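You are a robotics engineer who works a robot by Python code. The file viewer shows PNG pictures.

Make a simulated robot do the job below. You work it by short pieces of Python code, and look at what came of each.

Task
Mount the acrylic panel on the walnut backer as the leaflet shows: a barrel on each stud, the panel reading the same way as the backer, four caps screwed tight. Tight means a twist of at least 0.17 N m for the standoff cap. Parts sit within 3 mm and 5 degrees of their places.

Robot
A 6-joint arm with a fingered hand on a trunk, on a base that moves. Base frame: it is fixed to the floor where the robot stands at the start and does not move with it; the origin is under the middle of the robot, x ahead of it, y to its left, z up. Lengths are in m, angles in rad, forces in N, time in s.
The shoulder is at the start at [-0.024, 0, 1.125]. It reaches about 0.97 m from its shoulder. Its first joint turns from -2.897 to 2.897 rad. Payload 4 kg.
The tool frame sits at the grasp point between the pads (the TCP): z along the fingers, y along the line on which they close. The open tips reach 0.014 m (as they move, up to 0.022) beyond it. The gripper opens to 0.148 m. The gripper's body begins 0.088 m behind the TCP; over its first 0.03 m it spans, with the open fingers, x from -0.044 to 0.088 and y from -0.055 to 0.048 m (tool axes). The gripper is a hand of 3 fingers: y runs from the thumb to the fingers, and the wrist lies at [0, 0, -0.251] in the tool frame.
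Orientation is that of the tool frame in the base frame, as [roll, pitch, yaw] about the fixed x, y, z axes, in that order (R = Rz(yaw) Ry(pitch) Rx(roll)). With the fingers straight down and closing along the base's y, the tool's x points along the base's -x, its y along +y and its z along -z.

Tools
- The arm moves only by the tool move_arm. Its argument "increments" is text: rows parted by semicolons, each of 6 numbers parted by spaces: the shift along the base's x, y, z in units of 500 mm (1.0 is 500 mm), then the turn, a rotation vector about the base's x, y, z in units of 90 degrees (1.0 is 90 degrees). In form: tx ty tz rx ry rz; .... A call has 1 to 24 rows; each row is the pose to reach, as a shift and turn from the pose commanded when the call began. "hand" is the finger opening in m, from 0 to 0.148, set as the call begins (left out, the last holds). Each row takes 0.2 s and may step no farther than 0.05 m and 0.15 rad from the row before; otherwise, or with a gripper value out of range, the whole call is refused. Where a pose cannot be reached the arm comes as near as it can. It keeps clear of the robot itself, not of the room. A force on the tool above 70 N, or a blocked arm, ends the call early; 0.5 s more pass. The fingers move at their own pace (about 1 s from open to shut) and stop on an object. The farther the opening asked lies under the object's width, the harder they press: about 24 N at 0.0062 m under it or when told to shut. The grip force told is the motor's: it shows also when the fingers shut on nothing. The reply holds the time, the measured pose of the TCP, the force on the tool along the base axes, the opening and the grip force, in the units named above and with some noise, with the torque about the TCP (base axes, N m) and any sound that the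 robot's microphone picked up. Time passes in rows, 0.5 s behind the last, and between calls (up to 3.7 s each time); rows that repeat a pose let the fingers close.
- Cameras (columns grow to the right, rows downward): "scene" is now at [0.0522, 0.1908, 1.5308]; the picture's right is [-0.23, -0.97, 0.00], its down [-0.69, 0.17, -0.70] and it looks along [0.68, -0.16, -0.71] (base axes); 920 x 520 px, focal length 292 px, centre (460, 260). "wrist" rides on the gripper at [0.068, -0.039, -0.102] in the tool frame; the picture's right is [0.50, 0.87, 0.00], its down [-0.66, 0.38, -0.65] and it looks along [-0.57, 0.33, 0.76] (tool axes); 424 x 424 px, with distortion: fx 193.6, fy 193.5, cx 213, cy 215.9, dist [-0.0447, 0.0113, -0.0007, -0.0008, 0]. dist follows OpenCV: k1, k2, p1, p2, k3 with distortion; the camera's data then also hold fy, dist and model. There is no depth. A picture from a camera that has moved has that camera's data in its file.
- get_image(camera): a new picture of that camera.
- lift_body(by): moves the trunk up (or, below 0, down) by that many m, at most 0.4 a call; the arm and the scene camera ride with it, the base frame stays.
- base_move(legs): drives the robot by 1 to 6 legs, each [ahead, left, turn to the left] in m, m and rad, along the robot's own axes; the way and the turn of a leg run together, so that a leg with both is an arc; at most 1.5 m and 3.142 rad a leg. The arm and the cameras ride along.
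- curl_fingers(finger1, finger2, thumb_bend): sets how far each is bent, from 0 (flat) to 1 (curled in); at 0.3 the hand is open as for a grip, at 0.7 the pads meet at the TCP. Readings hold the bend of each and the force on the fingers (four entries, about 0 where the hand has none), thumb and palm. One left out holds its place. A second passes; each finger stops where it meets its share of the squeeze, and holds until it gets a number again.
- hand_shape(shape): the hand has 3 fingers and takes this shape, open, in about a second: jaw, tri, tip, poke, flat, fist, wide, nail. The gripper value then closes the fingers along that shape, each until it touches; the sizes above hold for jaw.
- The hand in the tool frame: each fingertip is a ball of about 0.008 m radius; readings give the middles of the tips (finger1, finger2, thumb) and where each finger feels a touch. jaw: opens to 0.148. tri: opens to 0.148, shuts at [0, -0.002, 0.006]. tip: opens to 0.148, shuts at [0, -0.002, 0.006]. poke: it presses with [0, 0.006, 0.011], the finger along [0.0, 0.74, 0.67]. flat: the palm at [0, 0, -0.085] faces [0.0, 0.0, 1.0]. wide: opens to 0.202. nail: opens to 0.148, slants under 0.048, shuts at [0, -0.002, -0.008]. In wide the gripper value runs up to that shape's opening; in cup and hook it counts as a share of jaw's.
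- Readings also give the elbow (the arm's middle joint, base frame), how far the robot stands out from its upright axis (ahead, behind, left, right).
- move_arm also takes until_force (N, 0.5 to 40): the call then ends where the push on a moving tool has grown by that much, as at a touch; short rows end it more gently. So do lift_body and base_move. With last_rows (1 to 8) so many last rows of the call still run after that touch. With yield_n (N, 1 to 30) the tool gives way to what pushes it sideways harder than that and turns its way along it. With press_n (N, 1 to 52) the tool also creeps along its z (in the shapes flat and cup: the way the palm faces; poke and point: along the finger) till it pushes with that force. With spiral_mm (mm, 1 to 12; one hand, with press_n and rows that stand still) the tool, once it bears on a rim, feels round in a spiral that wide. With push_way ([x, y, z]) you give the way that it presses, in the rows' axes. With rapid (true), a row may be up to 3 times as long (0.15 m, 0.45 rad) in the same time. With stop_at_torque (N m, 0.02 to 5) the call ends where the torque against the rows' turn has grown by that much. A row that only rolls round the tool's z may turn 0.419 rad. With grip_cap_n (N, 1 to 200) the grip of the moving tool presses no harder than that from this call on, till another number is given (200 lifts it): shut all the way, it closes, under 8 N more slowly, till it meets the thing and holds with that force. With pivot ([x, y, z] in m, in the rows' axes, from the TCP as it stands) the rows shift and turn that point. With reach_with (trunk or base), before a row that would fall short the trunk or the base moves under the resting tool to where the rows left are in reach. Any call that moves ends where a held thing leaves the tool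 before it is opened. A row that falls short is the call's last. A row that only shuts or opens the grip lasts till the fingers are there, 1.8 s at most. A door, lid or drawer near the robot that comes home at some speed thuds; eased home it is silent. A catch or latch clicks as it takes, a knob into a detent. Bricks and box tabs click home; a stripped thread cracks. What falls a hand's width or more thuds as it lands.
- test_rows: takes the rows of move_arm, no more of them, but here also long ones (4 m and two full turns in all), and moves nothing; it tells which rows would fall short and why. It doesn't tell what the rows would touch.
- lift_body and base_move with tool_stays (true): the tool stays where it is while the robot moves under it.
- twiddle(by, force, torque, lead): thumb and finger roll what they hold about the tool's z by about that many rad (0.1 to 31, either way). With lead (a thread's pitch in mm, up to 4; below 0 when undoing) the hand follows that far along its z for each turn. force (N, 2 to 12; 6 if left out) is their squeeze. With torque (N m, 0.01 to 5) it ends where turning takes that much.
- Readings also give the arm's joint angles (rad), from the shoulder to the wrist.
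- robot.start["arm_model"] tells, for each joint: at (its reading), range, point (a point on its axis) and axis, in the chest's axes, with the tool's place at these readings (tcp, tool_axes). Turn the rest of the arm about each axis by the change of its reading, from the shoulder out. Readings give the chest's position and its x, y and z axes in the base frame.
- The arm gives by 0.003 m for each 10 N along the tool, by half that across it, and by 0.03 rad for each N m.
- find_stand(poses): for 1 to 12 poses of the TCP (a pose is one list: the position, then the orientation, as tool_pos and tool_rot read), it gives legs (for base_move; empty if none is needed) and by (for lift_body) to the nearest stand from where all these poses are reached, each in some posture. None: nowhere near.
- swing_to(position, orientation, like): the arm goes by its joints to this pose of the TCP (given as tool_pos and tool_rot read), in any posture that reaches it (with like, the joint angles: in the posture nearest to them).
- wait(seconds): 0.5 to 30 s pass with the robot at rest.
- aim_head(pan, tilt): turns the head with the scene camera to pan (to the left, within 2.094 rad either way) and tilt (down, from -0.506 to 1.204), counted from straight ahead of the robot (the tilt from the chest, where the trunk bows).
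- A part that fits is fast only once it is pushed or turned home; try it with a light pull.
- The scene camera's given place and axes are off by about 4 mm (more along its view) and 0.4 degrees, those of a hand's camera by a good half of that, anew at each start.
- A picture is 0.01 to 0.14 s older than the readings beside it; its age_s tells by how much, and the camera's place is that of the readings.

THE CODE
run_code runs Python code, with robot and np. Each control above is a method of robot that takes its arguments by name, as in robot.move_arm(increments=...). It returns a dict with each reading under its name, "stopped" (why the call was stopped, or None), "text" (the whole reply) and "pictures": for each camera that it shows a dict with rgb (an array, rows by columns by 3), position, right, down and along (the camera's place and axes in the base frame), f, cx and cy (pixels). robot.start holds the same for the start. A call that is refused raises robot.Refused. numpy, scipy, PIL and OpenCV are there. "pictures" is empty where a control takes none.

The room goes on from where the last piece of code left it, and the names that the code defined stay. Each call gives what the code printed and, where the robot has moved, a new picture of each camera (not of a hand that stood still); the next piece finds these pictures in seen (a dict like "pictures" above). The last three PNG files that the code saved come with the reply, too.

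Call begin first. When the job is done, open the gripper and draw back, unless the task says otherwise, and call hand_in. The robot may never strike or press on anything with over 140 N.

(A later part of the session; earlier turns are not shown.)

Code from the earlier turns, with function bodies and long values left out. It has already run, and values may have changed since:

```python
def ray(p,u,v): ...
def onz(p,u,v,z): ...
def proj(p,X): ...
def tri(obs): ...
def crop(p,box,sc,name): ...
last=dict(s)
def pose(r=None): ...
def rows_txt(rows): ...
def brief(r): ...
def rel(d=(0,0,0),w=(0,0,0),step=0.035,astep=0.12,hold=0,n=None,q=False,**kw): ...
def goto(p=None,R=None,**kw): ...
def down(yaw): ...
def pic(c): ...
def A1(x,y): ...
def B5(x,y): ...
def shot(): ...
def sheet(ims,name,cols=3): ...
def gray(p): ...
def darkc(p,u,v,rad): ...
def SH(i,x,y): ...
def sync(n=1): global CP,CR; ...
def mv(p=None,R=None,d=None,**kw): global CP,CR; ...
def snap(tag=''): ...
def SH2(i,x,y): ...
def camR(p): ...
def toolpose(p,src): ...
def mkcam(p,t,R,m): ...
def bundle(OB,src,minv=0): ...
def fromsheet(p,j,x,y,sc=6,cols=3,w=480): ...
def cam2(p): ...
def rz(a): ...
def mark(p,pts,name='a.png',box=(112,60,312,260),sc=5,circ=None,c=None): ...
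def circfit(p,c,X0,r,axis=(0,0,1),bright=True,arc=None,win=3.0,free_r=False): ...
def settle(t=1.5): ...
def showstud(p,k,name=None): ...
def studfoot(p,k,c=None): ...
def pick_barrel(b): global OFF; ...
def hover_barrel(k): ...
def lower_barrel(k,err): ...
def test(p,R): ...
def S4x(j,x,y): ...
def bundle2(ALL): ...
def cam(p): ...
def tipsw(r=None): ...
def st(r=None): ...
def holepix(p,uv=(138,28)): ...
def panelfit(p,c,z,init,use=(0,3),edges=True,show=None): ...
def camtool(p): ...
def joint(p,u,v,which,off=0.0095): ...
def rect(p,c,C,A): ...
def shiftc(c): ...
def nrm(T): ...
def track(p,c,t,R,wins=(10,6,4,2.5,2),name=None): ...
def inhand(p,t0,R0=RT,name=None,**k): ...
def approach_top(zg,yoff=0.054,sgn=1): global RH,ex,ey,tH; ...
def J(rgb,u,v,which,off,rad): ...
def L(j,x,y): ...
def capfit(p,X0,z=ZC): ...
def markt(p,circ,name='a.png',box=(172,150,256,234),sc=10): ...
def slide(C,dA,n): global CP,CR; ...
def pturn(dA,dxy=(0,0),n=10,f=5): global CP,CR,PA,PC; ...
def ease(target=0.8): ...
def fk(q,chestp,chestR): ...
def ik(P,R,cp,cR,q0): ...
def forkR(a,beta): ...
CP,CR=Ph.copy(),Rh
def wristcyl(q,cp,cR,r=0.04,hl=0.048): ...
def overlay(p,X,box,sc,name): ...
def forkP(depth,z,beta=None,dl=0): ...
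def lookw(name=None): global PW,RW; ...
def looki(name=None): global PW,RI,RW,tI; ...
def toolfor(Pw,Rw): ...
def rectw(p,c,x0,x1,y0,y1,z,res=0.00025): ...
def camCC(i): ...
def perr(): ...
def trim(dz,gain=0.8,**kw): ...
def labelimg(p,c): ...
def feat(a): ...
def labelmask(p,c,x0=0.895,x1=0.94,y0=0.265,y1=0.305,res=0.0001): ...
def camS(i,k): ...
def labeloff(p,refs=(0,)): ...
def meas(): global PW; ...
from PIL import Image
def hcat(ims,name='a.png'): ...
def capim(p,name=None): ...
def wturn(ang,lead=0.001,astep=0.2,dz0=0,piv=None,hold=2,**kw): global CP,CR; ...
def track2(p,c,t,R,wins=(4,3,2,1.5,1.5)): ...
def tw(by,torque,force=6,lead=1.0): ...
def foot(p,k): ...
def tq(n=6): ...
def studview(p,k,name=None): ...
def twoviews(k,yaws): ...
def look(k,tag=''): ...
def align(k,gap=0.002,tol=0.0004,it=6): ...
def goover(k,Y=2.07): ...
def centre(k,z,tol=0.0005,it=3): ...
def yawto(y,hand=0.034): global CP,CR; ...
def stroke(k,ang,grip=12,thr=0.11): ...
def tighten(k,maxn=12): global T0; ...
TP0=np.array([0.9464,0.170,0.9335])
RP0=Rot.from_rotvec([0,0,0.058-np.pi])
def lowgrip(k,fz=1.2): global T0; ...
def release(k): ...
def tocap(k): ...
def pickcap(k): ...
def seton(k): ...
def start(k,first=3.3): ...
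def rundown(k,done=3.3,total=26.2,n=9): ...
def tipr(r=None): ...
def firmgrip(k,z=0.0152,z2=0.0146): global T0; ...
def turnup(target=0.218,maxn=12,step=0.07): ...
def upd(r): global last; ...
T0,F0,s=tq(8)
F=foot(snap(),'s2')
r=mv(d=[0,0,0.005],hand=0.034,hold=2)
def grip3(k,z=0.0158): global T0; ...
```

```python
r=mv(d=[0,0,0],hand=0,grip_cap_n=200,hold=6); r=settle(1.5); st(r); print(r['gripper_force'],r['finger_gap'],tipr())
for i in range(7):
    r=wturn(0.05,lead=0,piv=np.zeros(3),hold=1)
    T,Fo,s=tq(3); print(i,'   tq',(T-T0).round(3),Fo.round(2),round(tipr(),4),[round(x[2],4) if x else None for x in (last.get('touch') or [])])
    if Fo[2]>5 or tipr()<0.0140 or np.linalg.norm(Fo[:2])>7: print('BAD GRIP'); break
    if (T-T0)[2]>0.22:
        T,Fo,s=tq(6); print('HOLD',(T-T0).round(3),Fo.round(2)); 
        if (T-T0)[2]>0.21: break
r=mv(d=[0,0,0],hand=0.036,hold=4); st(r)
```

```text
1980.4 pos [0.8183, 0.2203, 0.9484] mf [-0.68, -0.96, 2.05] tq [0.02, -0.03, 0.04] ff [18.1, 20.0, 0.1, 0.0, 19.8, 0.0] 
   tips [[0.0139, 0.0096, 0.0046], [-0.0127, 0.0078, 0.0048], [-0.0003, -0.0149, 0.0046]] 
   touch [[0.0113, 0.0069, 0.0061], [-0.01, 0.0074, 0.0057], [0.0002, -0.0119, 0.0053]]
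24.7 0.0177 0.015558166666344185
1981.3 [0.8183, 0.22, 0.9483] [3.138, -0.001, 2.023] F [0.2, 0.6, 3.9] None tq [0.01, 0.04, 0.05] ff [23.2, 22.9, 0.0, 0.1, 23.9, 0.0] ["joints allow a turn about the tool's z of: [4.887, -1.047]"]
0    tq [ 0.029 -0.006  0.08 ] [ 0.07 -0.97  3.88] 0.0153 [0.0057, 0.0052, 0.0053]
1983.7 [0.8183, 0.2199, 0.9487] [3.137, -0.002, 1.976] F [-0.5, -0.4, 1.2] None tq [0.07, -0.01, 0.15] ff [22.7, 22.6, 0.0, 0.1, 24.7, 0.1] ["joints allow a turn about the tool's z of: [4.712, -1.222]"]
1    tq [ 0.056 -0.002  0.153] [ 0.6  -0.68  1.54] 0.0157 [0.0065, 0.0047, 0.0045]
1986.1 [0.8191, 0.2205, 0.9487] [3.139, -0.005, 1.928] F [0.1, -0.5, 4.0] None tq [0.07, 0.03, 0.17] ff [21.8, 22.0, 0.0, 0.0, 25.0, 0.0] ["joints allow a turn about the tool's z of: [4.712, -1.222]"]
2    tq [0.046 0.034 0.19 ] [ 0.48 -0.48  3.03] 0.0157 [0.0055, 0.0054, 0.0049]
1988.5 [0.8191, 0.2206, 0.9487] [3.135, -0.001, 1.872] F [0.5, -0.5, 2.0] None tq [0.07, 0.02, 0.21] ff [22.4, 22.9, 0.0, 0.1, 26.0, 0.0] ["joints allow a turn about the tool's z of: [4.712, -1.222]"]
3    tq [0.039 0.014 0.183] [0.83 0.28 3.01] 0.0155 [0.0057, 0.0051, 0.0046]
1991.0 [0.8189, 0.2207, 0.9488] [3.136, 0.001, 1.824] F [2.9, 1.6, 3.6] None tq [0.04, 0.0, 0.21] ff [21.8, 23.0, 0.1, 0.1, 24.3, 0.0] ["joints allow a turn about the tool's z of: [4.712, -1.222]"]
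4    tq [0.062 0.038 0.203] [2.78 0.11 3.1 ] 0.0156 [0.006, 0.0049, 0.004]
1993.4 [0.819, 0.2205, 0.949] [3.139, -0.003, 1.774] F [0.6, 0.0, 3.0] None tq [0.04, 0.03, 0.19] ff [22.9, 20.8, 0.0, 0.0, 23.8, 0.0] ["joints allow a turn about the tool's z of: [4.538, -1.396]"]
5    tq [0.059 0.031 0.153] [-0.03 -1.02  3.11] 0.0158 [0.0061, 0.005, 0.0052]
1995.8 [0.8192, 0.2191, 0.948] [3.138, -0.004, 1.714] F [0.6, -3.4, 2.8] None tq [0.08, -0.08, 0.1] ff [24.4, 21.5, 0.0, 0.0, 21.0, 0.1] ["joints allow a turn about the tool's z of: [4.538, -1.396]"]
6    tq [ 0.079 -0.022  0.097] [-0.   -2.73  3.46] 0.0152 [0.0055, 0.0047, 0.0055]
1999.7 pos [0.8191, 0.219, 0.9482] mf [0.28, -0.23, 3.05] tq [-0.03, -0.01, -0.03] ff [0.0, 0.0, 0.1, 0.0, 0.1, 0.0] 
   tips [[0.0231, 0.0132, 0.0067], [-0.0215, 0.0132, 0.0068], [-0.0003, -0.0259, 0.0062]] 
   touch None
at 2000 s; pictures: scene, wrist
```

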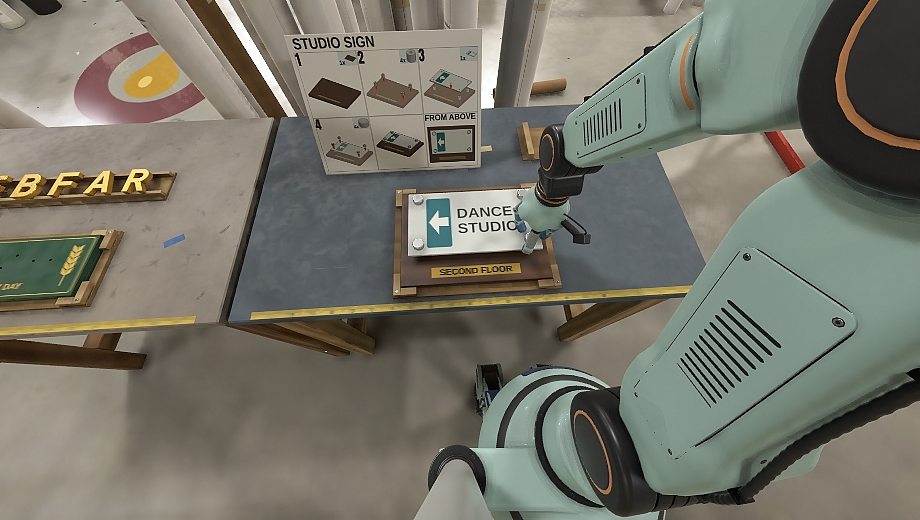

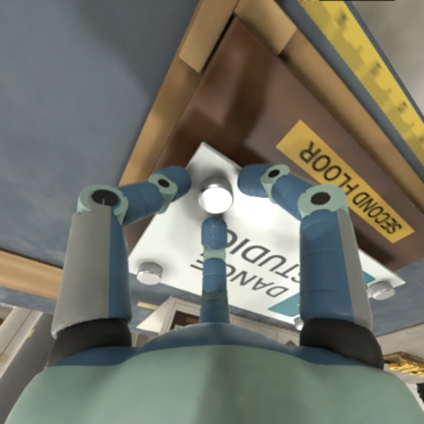

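```python
r=mv(d=[0,0,0.006],hand=0.034,hold=2); sync(2); yawto(-0.9); settle(1)
def grip4(k,z):
    global T0
    for i in range(8):
        F=foot(snap(),k); d=F-[0,0,z]
        if np.linalg.norm(d[:2])<0.0006 and -0.0004<d[2]<0.0003: break
        mv(d=CR.apply(d*0.7),hold=1); settle(0.5)
    st()
    T0,F0,s=tq(8); print('base',T0.round(3),F0.round(2))
    r=mv(d=[0,0,0],hand=0,grip_cap_n=200,hold=4); r=settle(2); print(r['finger_gap'],r['finger forces'],r['mean force'],round(tipr(),4))
    if tipr()<0.0158: return False
    for i in range(10):
        F=foot(snap(),k); print('  ',last['tool_pos'],last['mean force'],round(tipr(),4))
        if last['mean force'][2]>1.0 or F[2]<0.0143: break
        mv(d=[0,0,-0.0003],hold=1)
    st(); return tipr()>0.0158
print(grip4('s2',0.0158))
```

```text
266 read-cmd [ 1.2  1.3 -0.5] [-0.2  1.9  6. ] cam-cmd [1.4 1.4 0.3]
  panel [0.9463 0.1705 0.9341] [ 1.2100e-02  2.4000e-03 -3.0802e+00] 250 0.3 stud foot in tool [-1.02  0.66 20.11]
267 read-cmd [1.7 1.9 1.3] [-0.2  1.9  6. ] cam-cmd [0.4 1.8 0.1]
  panel [0.9468 0.1702 0.9345] [ 1.1100e-02  2.5000e-03 -3.0802e+00] 239 0.3 stud foot in tool [ 0.76 -0.04 17.48]
268 read-cmd [-0.1  2.  -0.7] [-0.2  1.9  6. ] cam-cmd [-0.1  2.   1.2]
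  panel [0.946  0.17   0.9343] [ 1.1600e-02  1.0000e-03 -3.0809e+00] 234 0.3 stud foot in tool [ 0.65 -0.1  15.82]
269 read-cmd [-0.4  2.3 -0.7] [-0.2  1.9  6. ] cam-cmd [-0.5  2.3  1.2]
  panel [0.946  0.17   0.9343] [ 1.190e-02  9.000e-04 -3.081e+00] 234 0.3 stud foot in tool [ 0.65 -0.1  15.81]
270 read-cmd [-0.3  3.6 -0.6] [-0.2  1.9  6. ] cam-cmd [ 1.1  2.4 -1.5]
  panel [0.9463 0.1705 0.933 ] [ 1.2200e-02  1.0000e-03 -3.0797e+00] 237 0.3 stud foot in tool [ 0.03  0.73 15.81]
271 read-cmd [ 0.3  2.  -1.1] [-0.2  1.9  6. ] cam-cmd [ 1.9  2.7 -0.6]
  panel [0.9466 0.1705 0.9332] [ 1.1300e-02  1.1000e-03 -3.0805e+00] 240 0.3 stud foot in tool [-0.77  0.06 15.81]
272 read-cmd [ 0.7  1.6 -1.1] [-0.2  1.9  6. ] cam-cmd [ 2.2  2.3 -0.6]
  panel [0.9466 0.1705 0.9332] [ 1.1400e-02  9.0000e-04 -3.0804e+00] 240 0.3 stud foot in tool [-0.76  0.07 15.79]
273 read-cmd [ 0.2  3.3 -0.7] [-0.2  1.9  6. ] cam-cmd [ 2.3  3.7 -1.7]
  panel [0.9458 0.1715 0.9328] [ 1.1800e-02 -2.0000e-04 -3.0807e+00] 237 0.3 stud foot in tool [-0.    0.73 15.81]
2019.8 pos [0.8182, 0.2209, 0.9489] mf [0.07, 0.19, -0.33] tq [-0.01, 0.03, 0.0] ff [0.0, 0.1, 0.0, 0.1, 0.1, 0.1] 
   tips [[0.0217, 0.0119, 0.0059], [-0.0205, 0.0113, 0.0054], [-0.0004, -0.0246, 0.0062]] 
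   touch None
base [-0.004  0.006  0.004] [ 0.05 -0.12  0.02]
0.0196 [15.5, 15.1, 0.0, 0.1, 17.3, 0.0] [-0.87, 1.2, -0.12] 0.0171
274 read-cmd [ 0.3  1.8 -0.5] [1.  0.3 6. ] cam-cmd [ 0.7  2.  -0.4]
  panel [0.9462 0.1698 0.9334] [ 0.0112  0.0031 -3.0808] 235 0.3 stud foot in tool [ 0.66 -0.49 16.26]
   [0.818, 0.2212, 0.9486] [-0.77, 1.68, -0.02] 0.0178
275 read-cmd [ 0.3  1.8 -0.2] [1.  0.3 6. ] cam-cmd [ 0.7  2.  -0.1]
  panel [0.9462 0.1698 0.9334] [ 0.0111  0.0031 -3.0807] 235 0.3 stud foot in tool [ 0.66 -0.48 16.25]
   [0.818, 0.2212, 0.9486] [-0.73, 1.61, -0.17] 0.0178
276 read-cmd [0.3 1.8 0. ] [1.  0.3 6. ] cam-cmd [0.7 2.1 0.2]
  panel [0.9462 0.1698 0.9334] [ 0.0111  0.0034 -3.0805] 235 0.3 stud foot in tool [ 0.72 -0.45 16.23]
   [0.818, 0.2212, 0.9485] [-1.27, 1.41, 0.18] 0.0174
277 read-cmd [0.8 2.6 0.5] [1.  0.3 6. ] cam-cmd [0.7 2.1 0.3]
  panel [0.9463 0.1701 0.9336] [ 0.0113  0.0032 -3.0809] 235 0.3 stud foot in tool [ 0.62 -0.34 16.03]
   [0.8185, 0.222, 0.9487] [-0.55, 2.12, -0.07] 0.0172
278 read-cmd [0.8 2.4 0.6] [1.  0.3 6. ] cam-cmd [0.7 1.8 0.4]
  panel [0.9463 0.1701 0.9335] [ 1.180e-02  2.400e-03 -3.081e+00] 234 0.3 stud foot in tool [ 0.43 -0.48 15.83]
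   [0.8185, 0.2218, 0.9485] [-0.35, 2.93, 0.11] 0.0172
279 read-cmd [0.9 2.3 0.9] [1.  0.3 6. ] cam-cmd [0.8 1.8 0.7]
  panel [0.9463 0.1701 0.9336] [ 1.150e-02  2.500e-03 -3.081e+00] 235 0.3 stud foot in tool [ 0.35 -0.44 15.76]
   [0.8186, 0.2217, 0.9485] [0.26, 2.61, -0.35] 0.0172
280 read-cmd [0.6 2.3 1.1] [ 2.4 -1.4  6. ] cam-cmd [0.5 1.7 0.9]
  panel [0.9463 0.17   0.9336] [ 0.011   0.0032 -3.0816] 233 0.3 stud foot in tool [ 0.52 -0.66 15.68]
   [0.8183, 0.2217, 0.9484] [2.69, 3.01, -0.11] 0.017
281 read-cmd [1.8 1.  1.3] [1.2 0.2 6. ] cam-cmd [1.1 2.4 1.5]
  panel [0.947  0.1701 0.934 ] [ 0.0114  0.0032 -3.0811] 234 0.3 stud foot in tool [ 0.2  -0.73 15.39]
   [0.8195, 0.2204, 0.9483] [0.76, 3.19, 1.85] 0.0172
2036.1 pos [0.8195, 0.2204, 0.9483] mf [0.76, 3.19, 1.85] tq [0.02, -0.05, 0.01] ff [20.4, 22.6, 0.1, 0.0, 26.4, 0.1] 
   tips [[0.0159, 0.0082, 0.0056], [-0.0139, 0.0074, 0.0046], [0.0001, -0.0179, 0.0063]] 
   touch [[0.0114, 0.006, 0.0051], [-0.0104, 0.0048, 0.0053], [-0.0006, -0.0128, 0.0059]]
True
at 2036 s; pictures: scene, wrist
```

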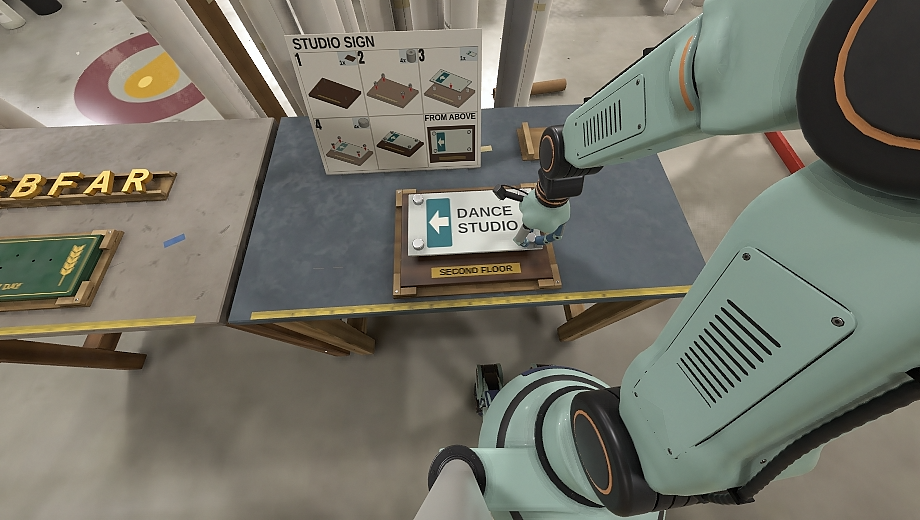

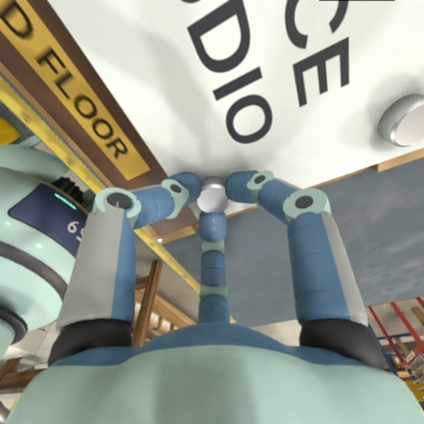

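```python
def testtq(n=9,step=0.05):
    for i in range(n):
        r=wturn(step,lead=0,piv=np.zeros(3),hold=1)
        T,Fo,s=tq(3); print(i,'   tq',(T-T0).round(3),Fo.round(2),round(tipr(),4),[round(x[2],4) if x else None for x in (last.get('touch') or [])])
        if Fo[2]>5 or tipr()<0.0148 or np.linalg.norm(Fo[:2])>7: print('BAD GRIP'); break
        if (T-T0)[2]>0.22:
            T,Fo,s=tq(6); print('HOLD',(T-T0).round(3),Fo.round(2)); 
            if (T-T0)[2]>0.21: break
    r=mv(d=[0,0,0],hand=0.036,hold=4); st(r)
testtq()
```

```text
2036.6 [0.8193, 0.2204, 0.9482] [-3.138, 0.004, -0.94] F [2.0, 3.4, 3.0] None tq [0.05, -0.02, 0.09] ff [20.8, 22.0, 0.0, 0.0, 27.0, 0.0] ["joints allow a turn about the tool's z of: [1.92, -4.014]"]
0    tq [ 0.05  -0.043  0.053] [2.24 3.4  2.08] 0.0172 [0.0055, 0.0049, 0.0063]
2039.2 [0.8193, 0.2199, 0.9479] [-3.14, 0.005, -0.99] F [0.1, 2.1, 0.6] None tq [0.0, -0.04, 0.06] ff [19.3, 21.3, 0.0, 0.0, 24.4, 0.0] ["joints allow a turn about the tool's z of: [1.745, -4.189]"]
1    tq [ 0.02  -0.03   0.083] [2.28 2.89 0.57] 0.0153 [0.0044, 0.0035, 0.0061]
2041.6 [0.8182, 0.2216, 0.9474] [-3.139, 0.005, -1.04] F [3.0, 1.7, 2.0] None tq [0.01, -0.05, 0.17] ff [20.8, 18.3, 0.0, 0.0, 24.7, 0.1] ["joints allow a turn about the tool's z of: [1.745, -4.189]"]
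2    tq [ 0.02  -0.053  0.143] [2.93 2.14 2.12] 0.015 [0.0045, 0.0028, 0.0053]
2044.0 [0.8176, 0.22, 0.9479] [-3.138, 0.003, -1.091] F [0.7, 2.9, -0.2] None tq [0.05, 0.01, 0.15] ff [21.6, 19.8, 0.0, 0.0, 23.3, 0.0] ["joints allow a turn about the tool's z of: [1.745, -4.189]"]
3    tq [ 0.057 -0.013  0.193] [0.29 3.63 0.05] 0.0151 [0.0043, 0.0037, 0.0047]
2046.5 [0.8178, 0.2201, 0.9478] [-3.138, 0.005, -1.142] F [-0.2, 2.9, 0.0] None tq [0.02, 0.01, 0.22] ff [21.5, 20.4, 0.1, 0.0, 23.4, 0.0] ["joints allow a turn about the tool's z of: [1.571, -4.189]"]
4    tq [ 0.017 -0.03   0.223] [0.73 3.22 0.32] 0.0152 [0.0034, 0.0039, 0.0052]
HOLD [ 0.029 -0.001  0.22 ] [0.87 3.32 0.09]
2052.8 pos [0.8182, 0.2204, 0.9483] mf [-0.04, 0.99, 0.97] tq [0.0, 0.01, 0.0] ff [0.0, 0.2, 0.0, 0.0, 0.0, 0.0] 
   tips [[0.023, 0.0126, 0.0066], [-0.023, 0.0129, 0.0064], [-0.0005, -0.0265, 0.0052]] 
   touch None
at 2053 s; pictures: scene, wrist
```

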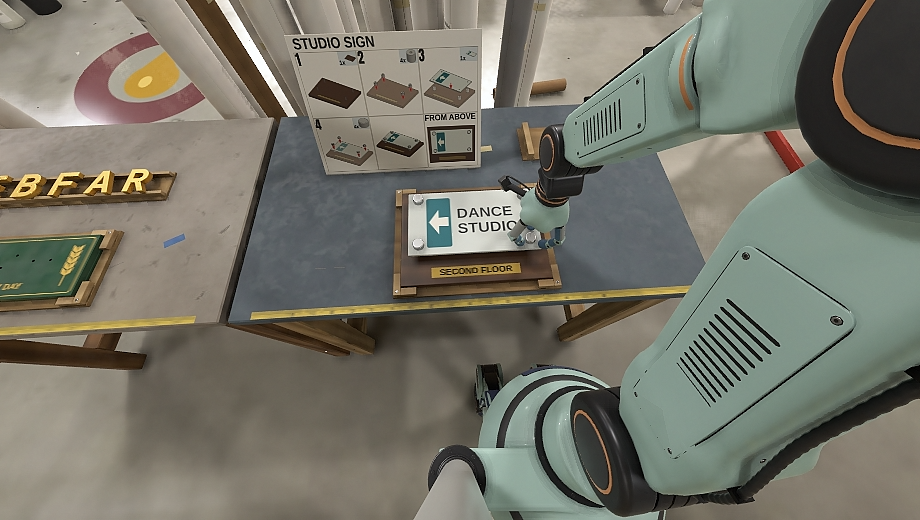

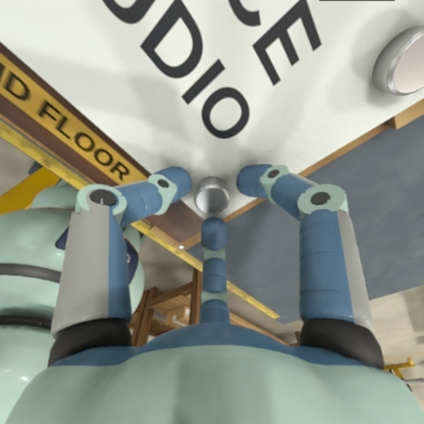

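```python
mv(d=[0,0,0.03],step=0.008); mv(p=[CP[0],CP[1],1.0]); sync()
yawto(1.06,hand=0.148)
mv(p=[0.947,0.30,1.0],R=down(1.06)); mv(p=[0.947,0.33,0.975],step=0.01); settle(2)
p=snap('final front'); t,R,n,e=track2(p,cam(p),TP0,RP0); print(t,R.as_euler('xyz'),n,e); st()
Image.fromarray(p['rgb']).crop((30,120,394,330)).resize((1820,1050),Image.BICUBIC).save('a.png')
```

```text
282 read-cmd [0.1 1.  2.1] [-3.8  1.4 -2. ] cam-cmd [0.  2.6 1.9]
[0.94593576 0.16942012 0.93280175] [-2.24849905e-03 -8.72517068e-04 -3.08182399e+00] 618 0.10058460429725566
2064.2 pos [0.9471, 0.331, 0.9771] mf [0.23, -0.33, 0.05] tq [0.01, 0.02, -0.02] ff [0.0, 0.0, 0.0, 0.0, 0.0, 0.0] 
   tips [[0.0703, 0.0409, 0.0053], [-0.0706, 0.0405, 0.0055], [-0.0002, -0.0818, 0.0062]] 
   touch None
at 2064 s; pictures: scene, wrist, a.png
```

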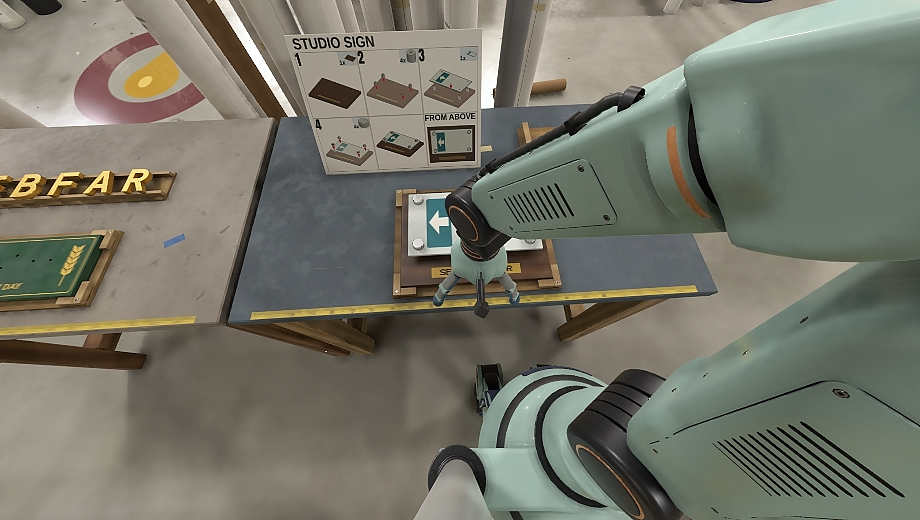

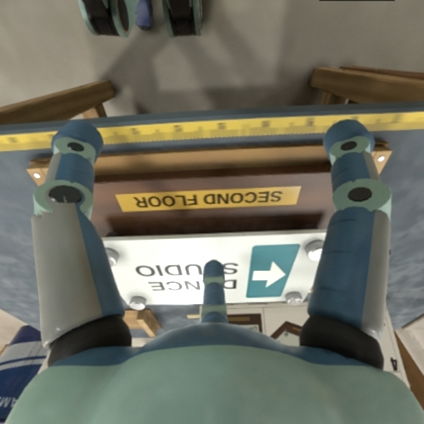

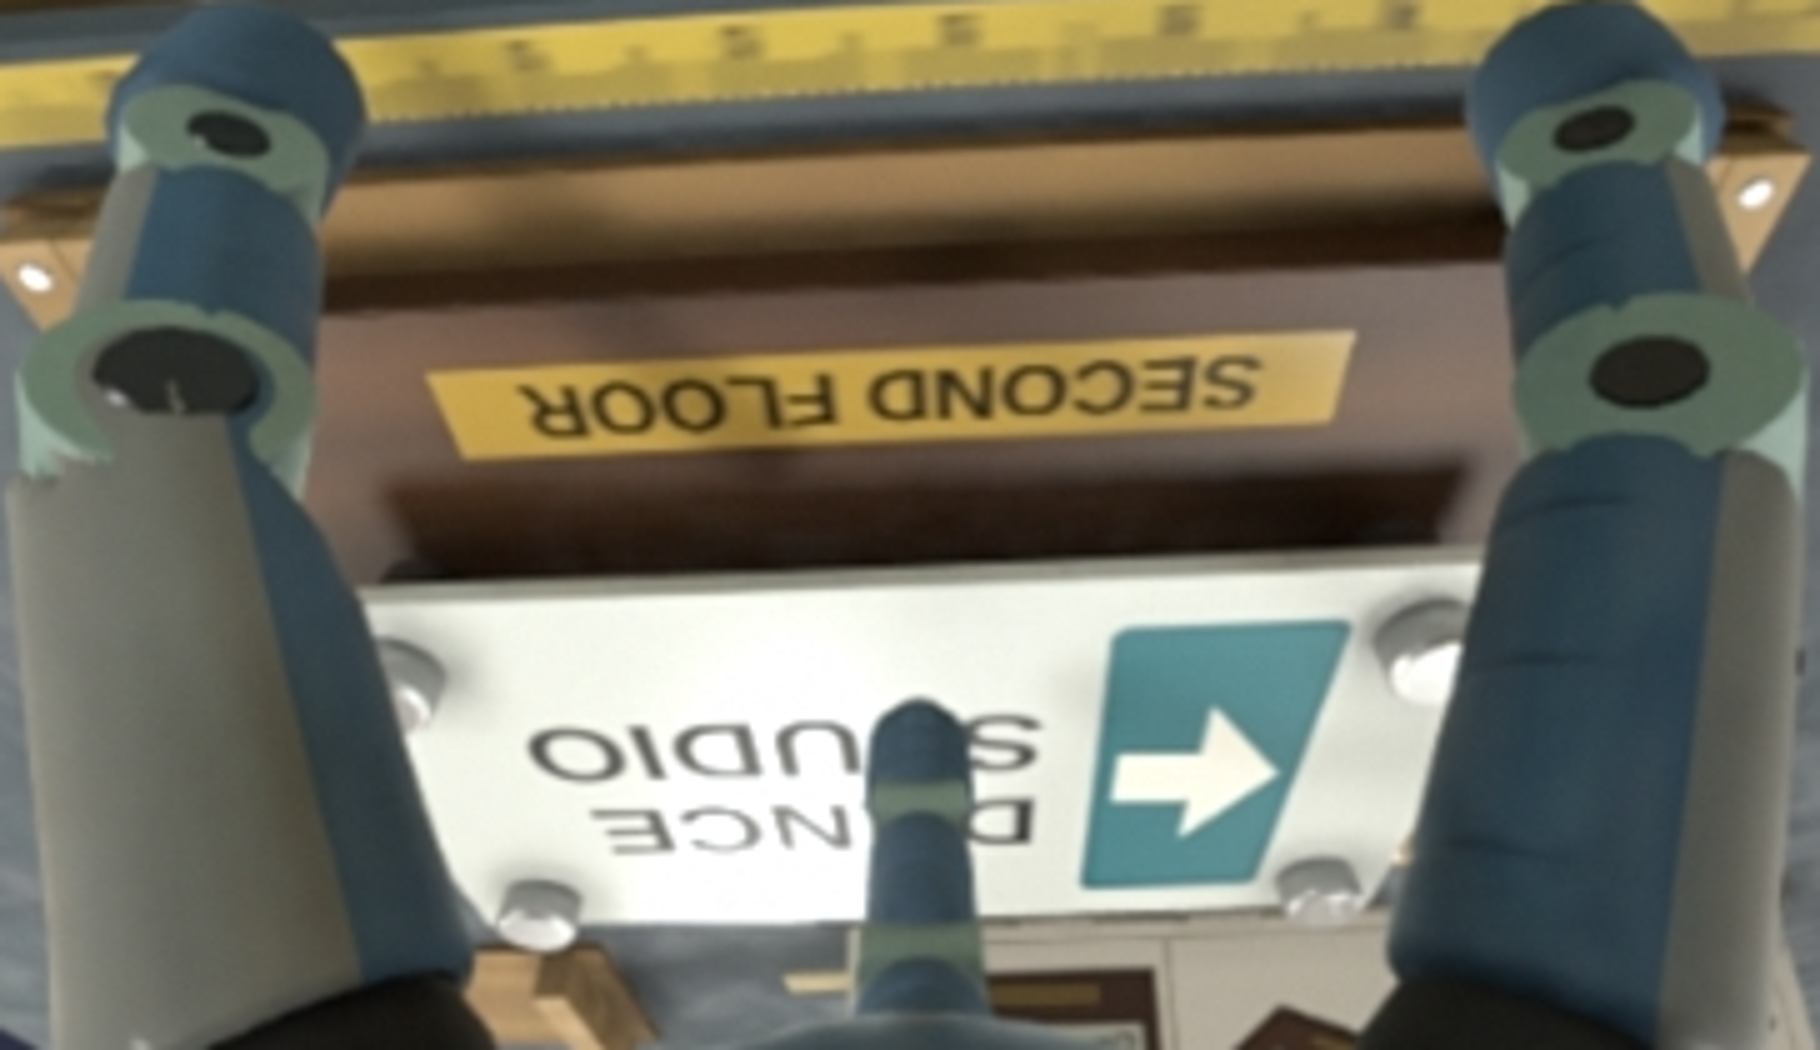

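```python
mv(p=[0.947,0.31,1.08],step=0.02); mv(p=[0.58,0.25,1.12],R=down(0.5)); settle(2); st()
g=robot.get_image(camera='scene')['pictures']['scene']
Image.fromarray(g['rgb']).crop((270,20,620,320)).resize((1400,1200),Image.BICUBIC).save('a.png')
```

```text
2070.6 pos [0.5801, 0.2564, 1.1252] mf [0.03, 0.13, 0.0] tq [-0.02, -0.02, 0.04] ff [0.1, 0.0, 0.0, 0.1, 0.1, 0.1] 
   tips [[0.0703, 0.0409, 0.0053], [-0.0706, 0.0405, 0.0055], [-0.0002, -0.0818, 0.0062]] 
   touch None
at 2071 s; pictures: scene, wrist, a.png
```

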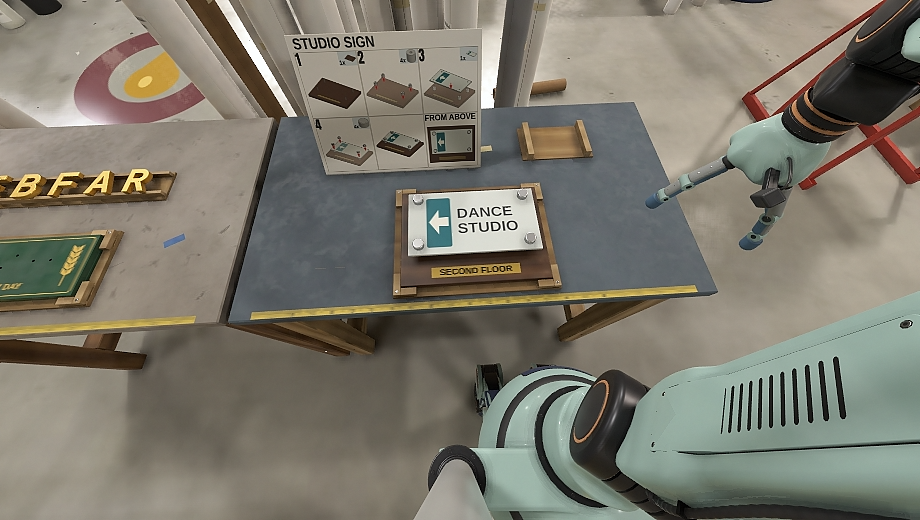

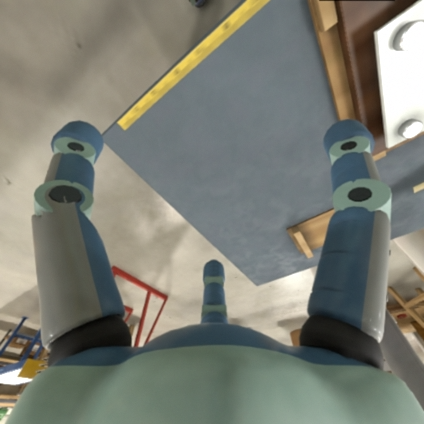

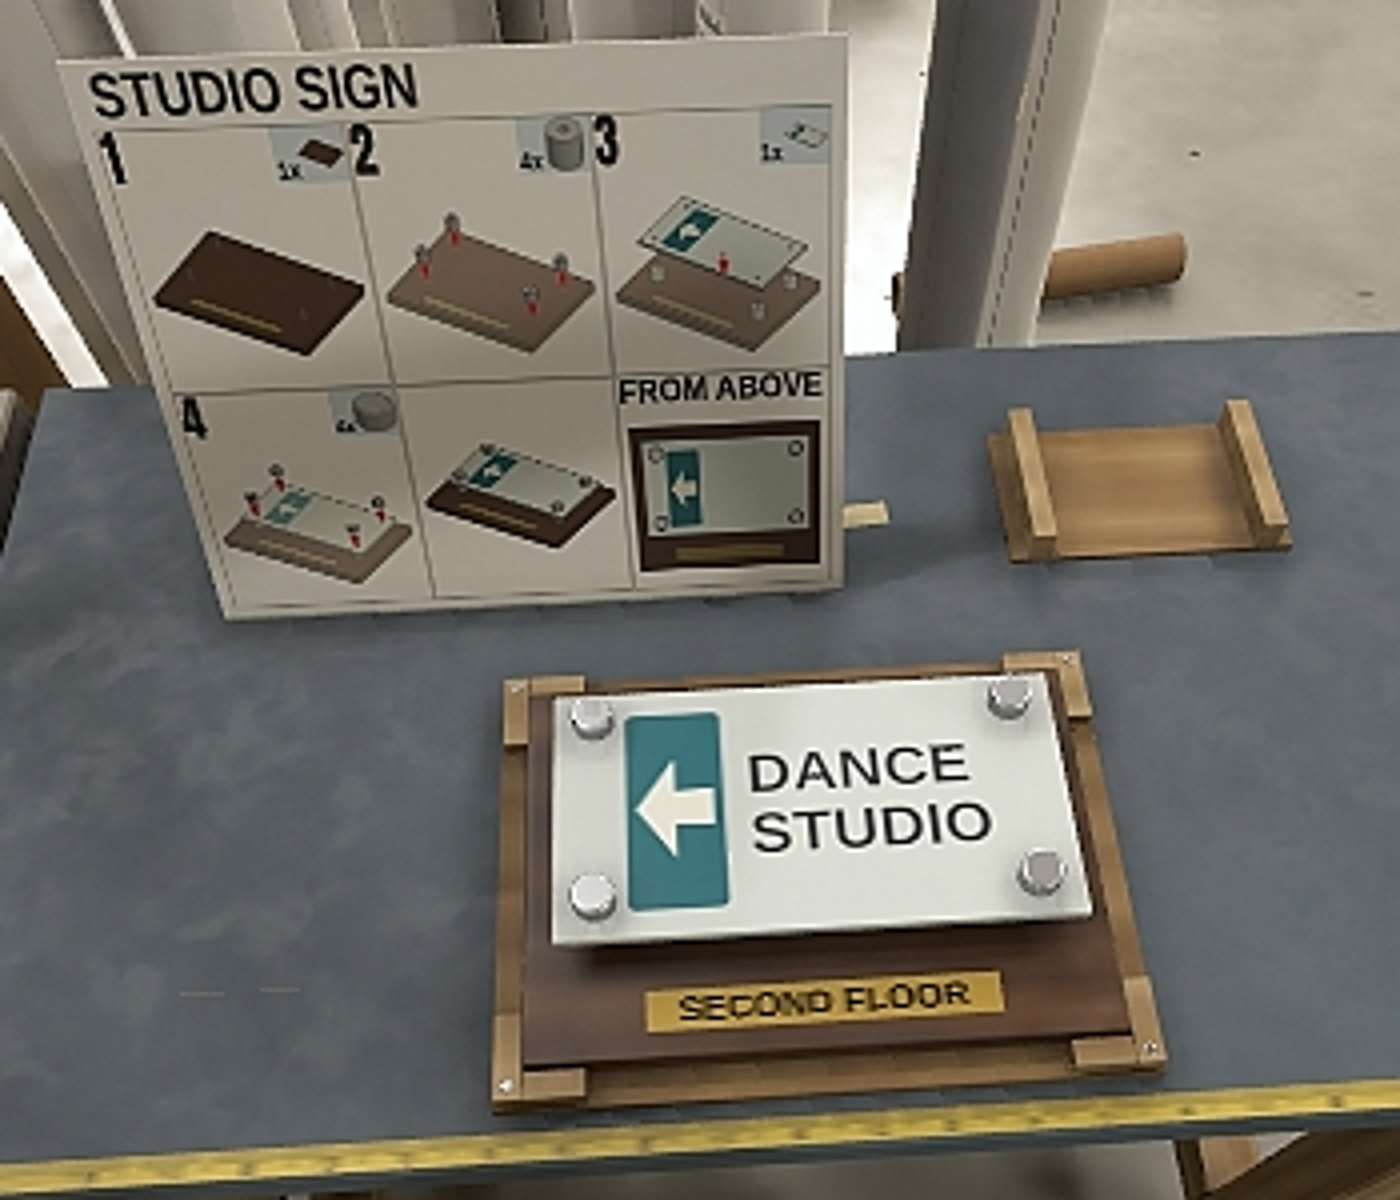

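Request:
hand_in()

```text
Handed in.
```

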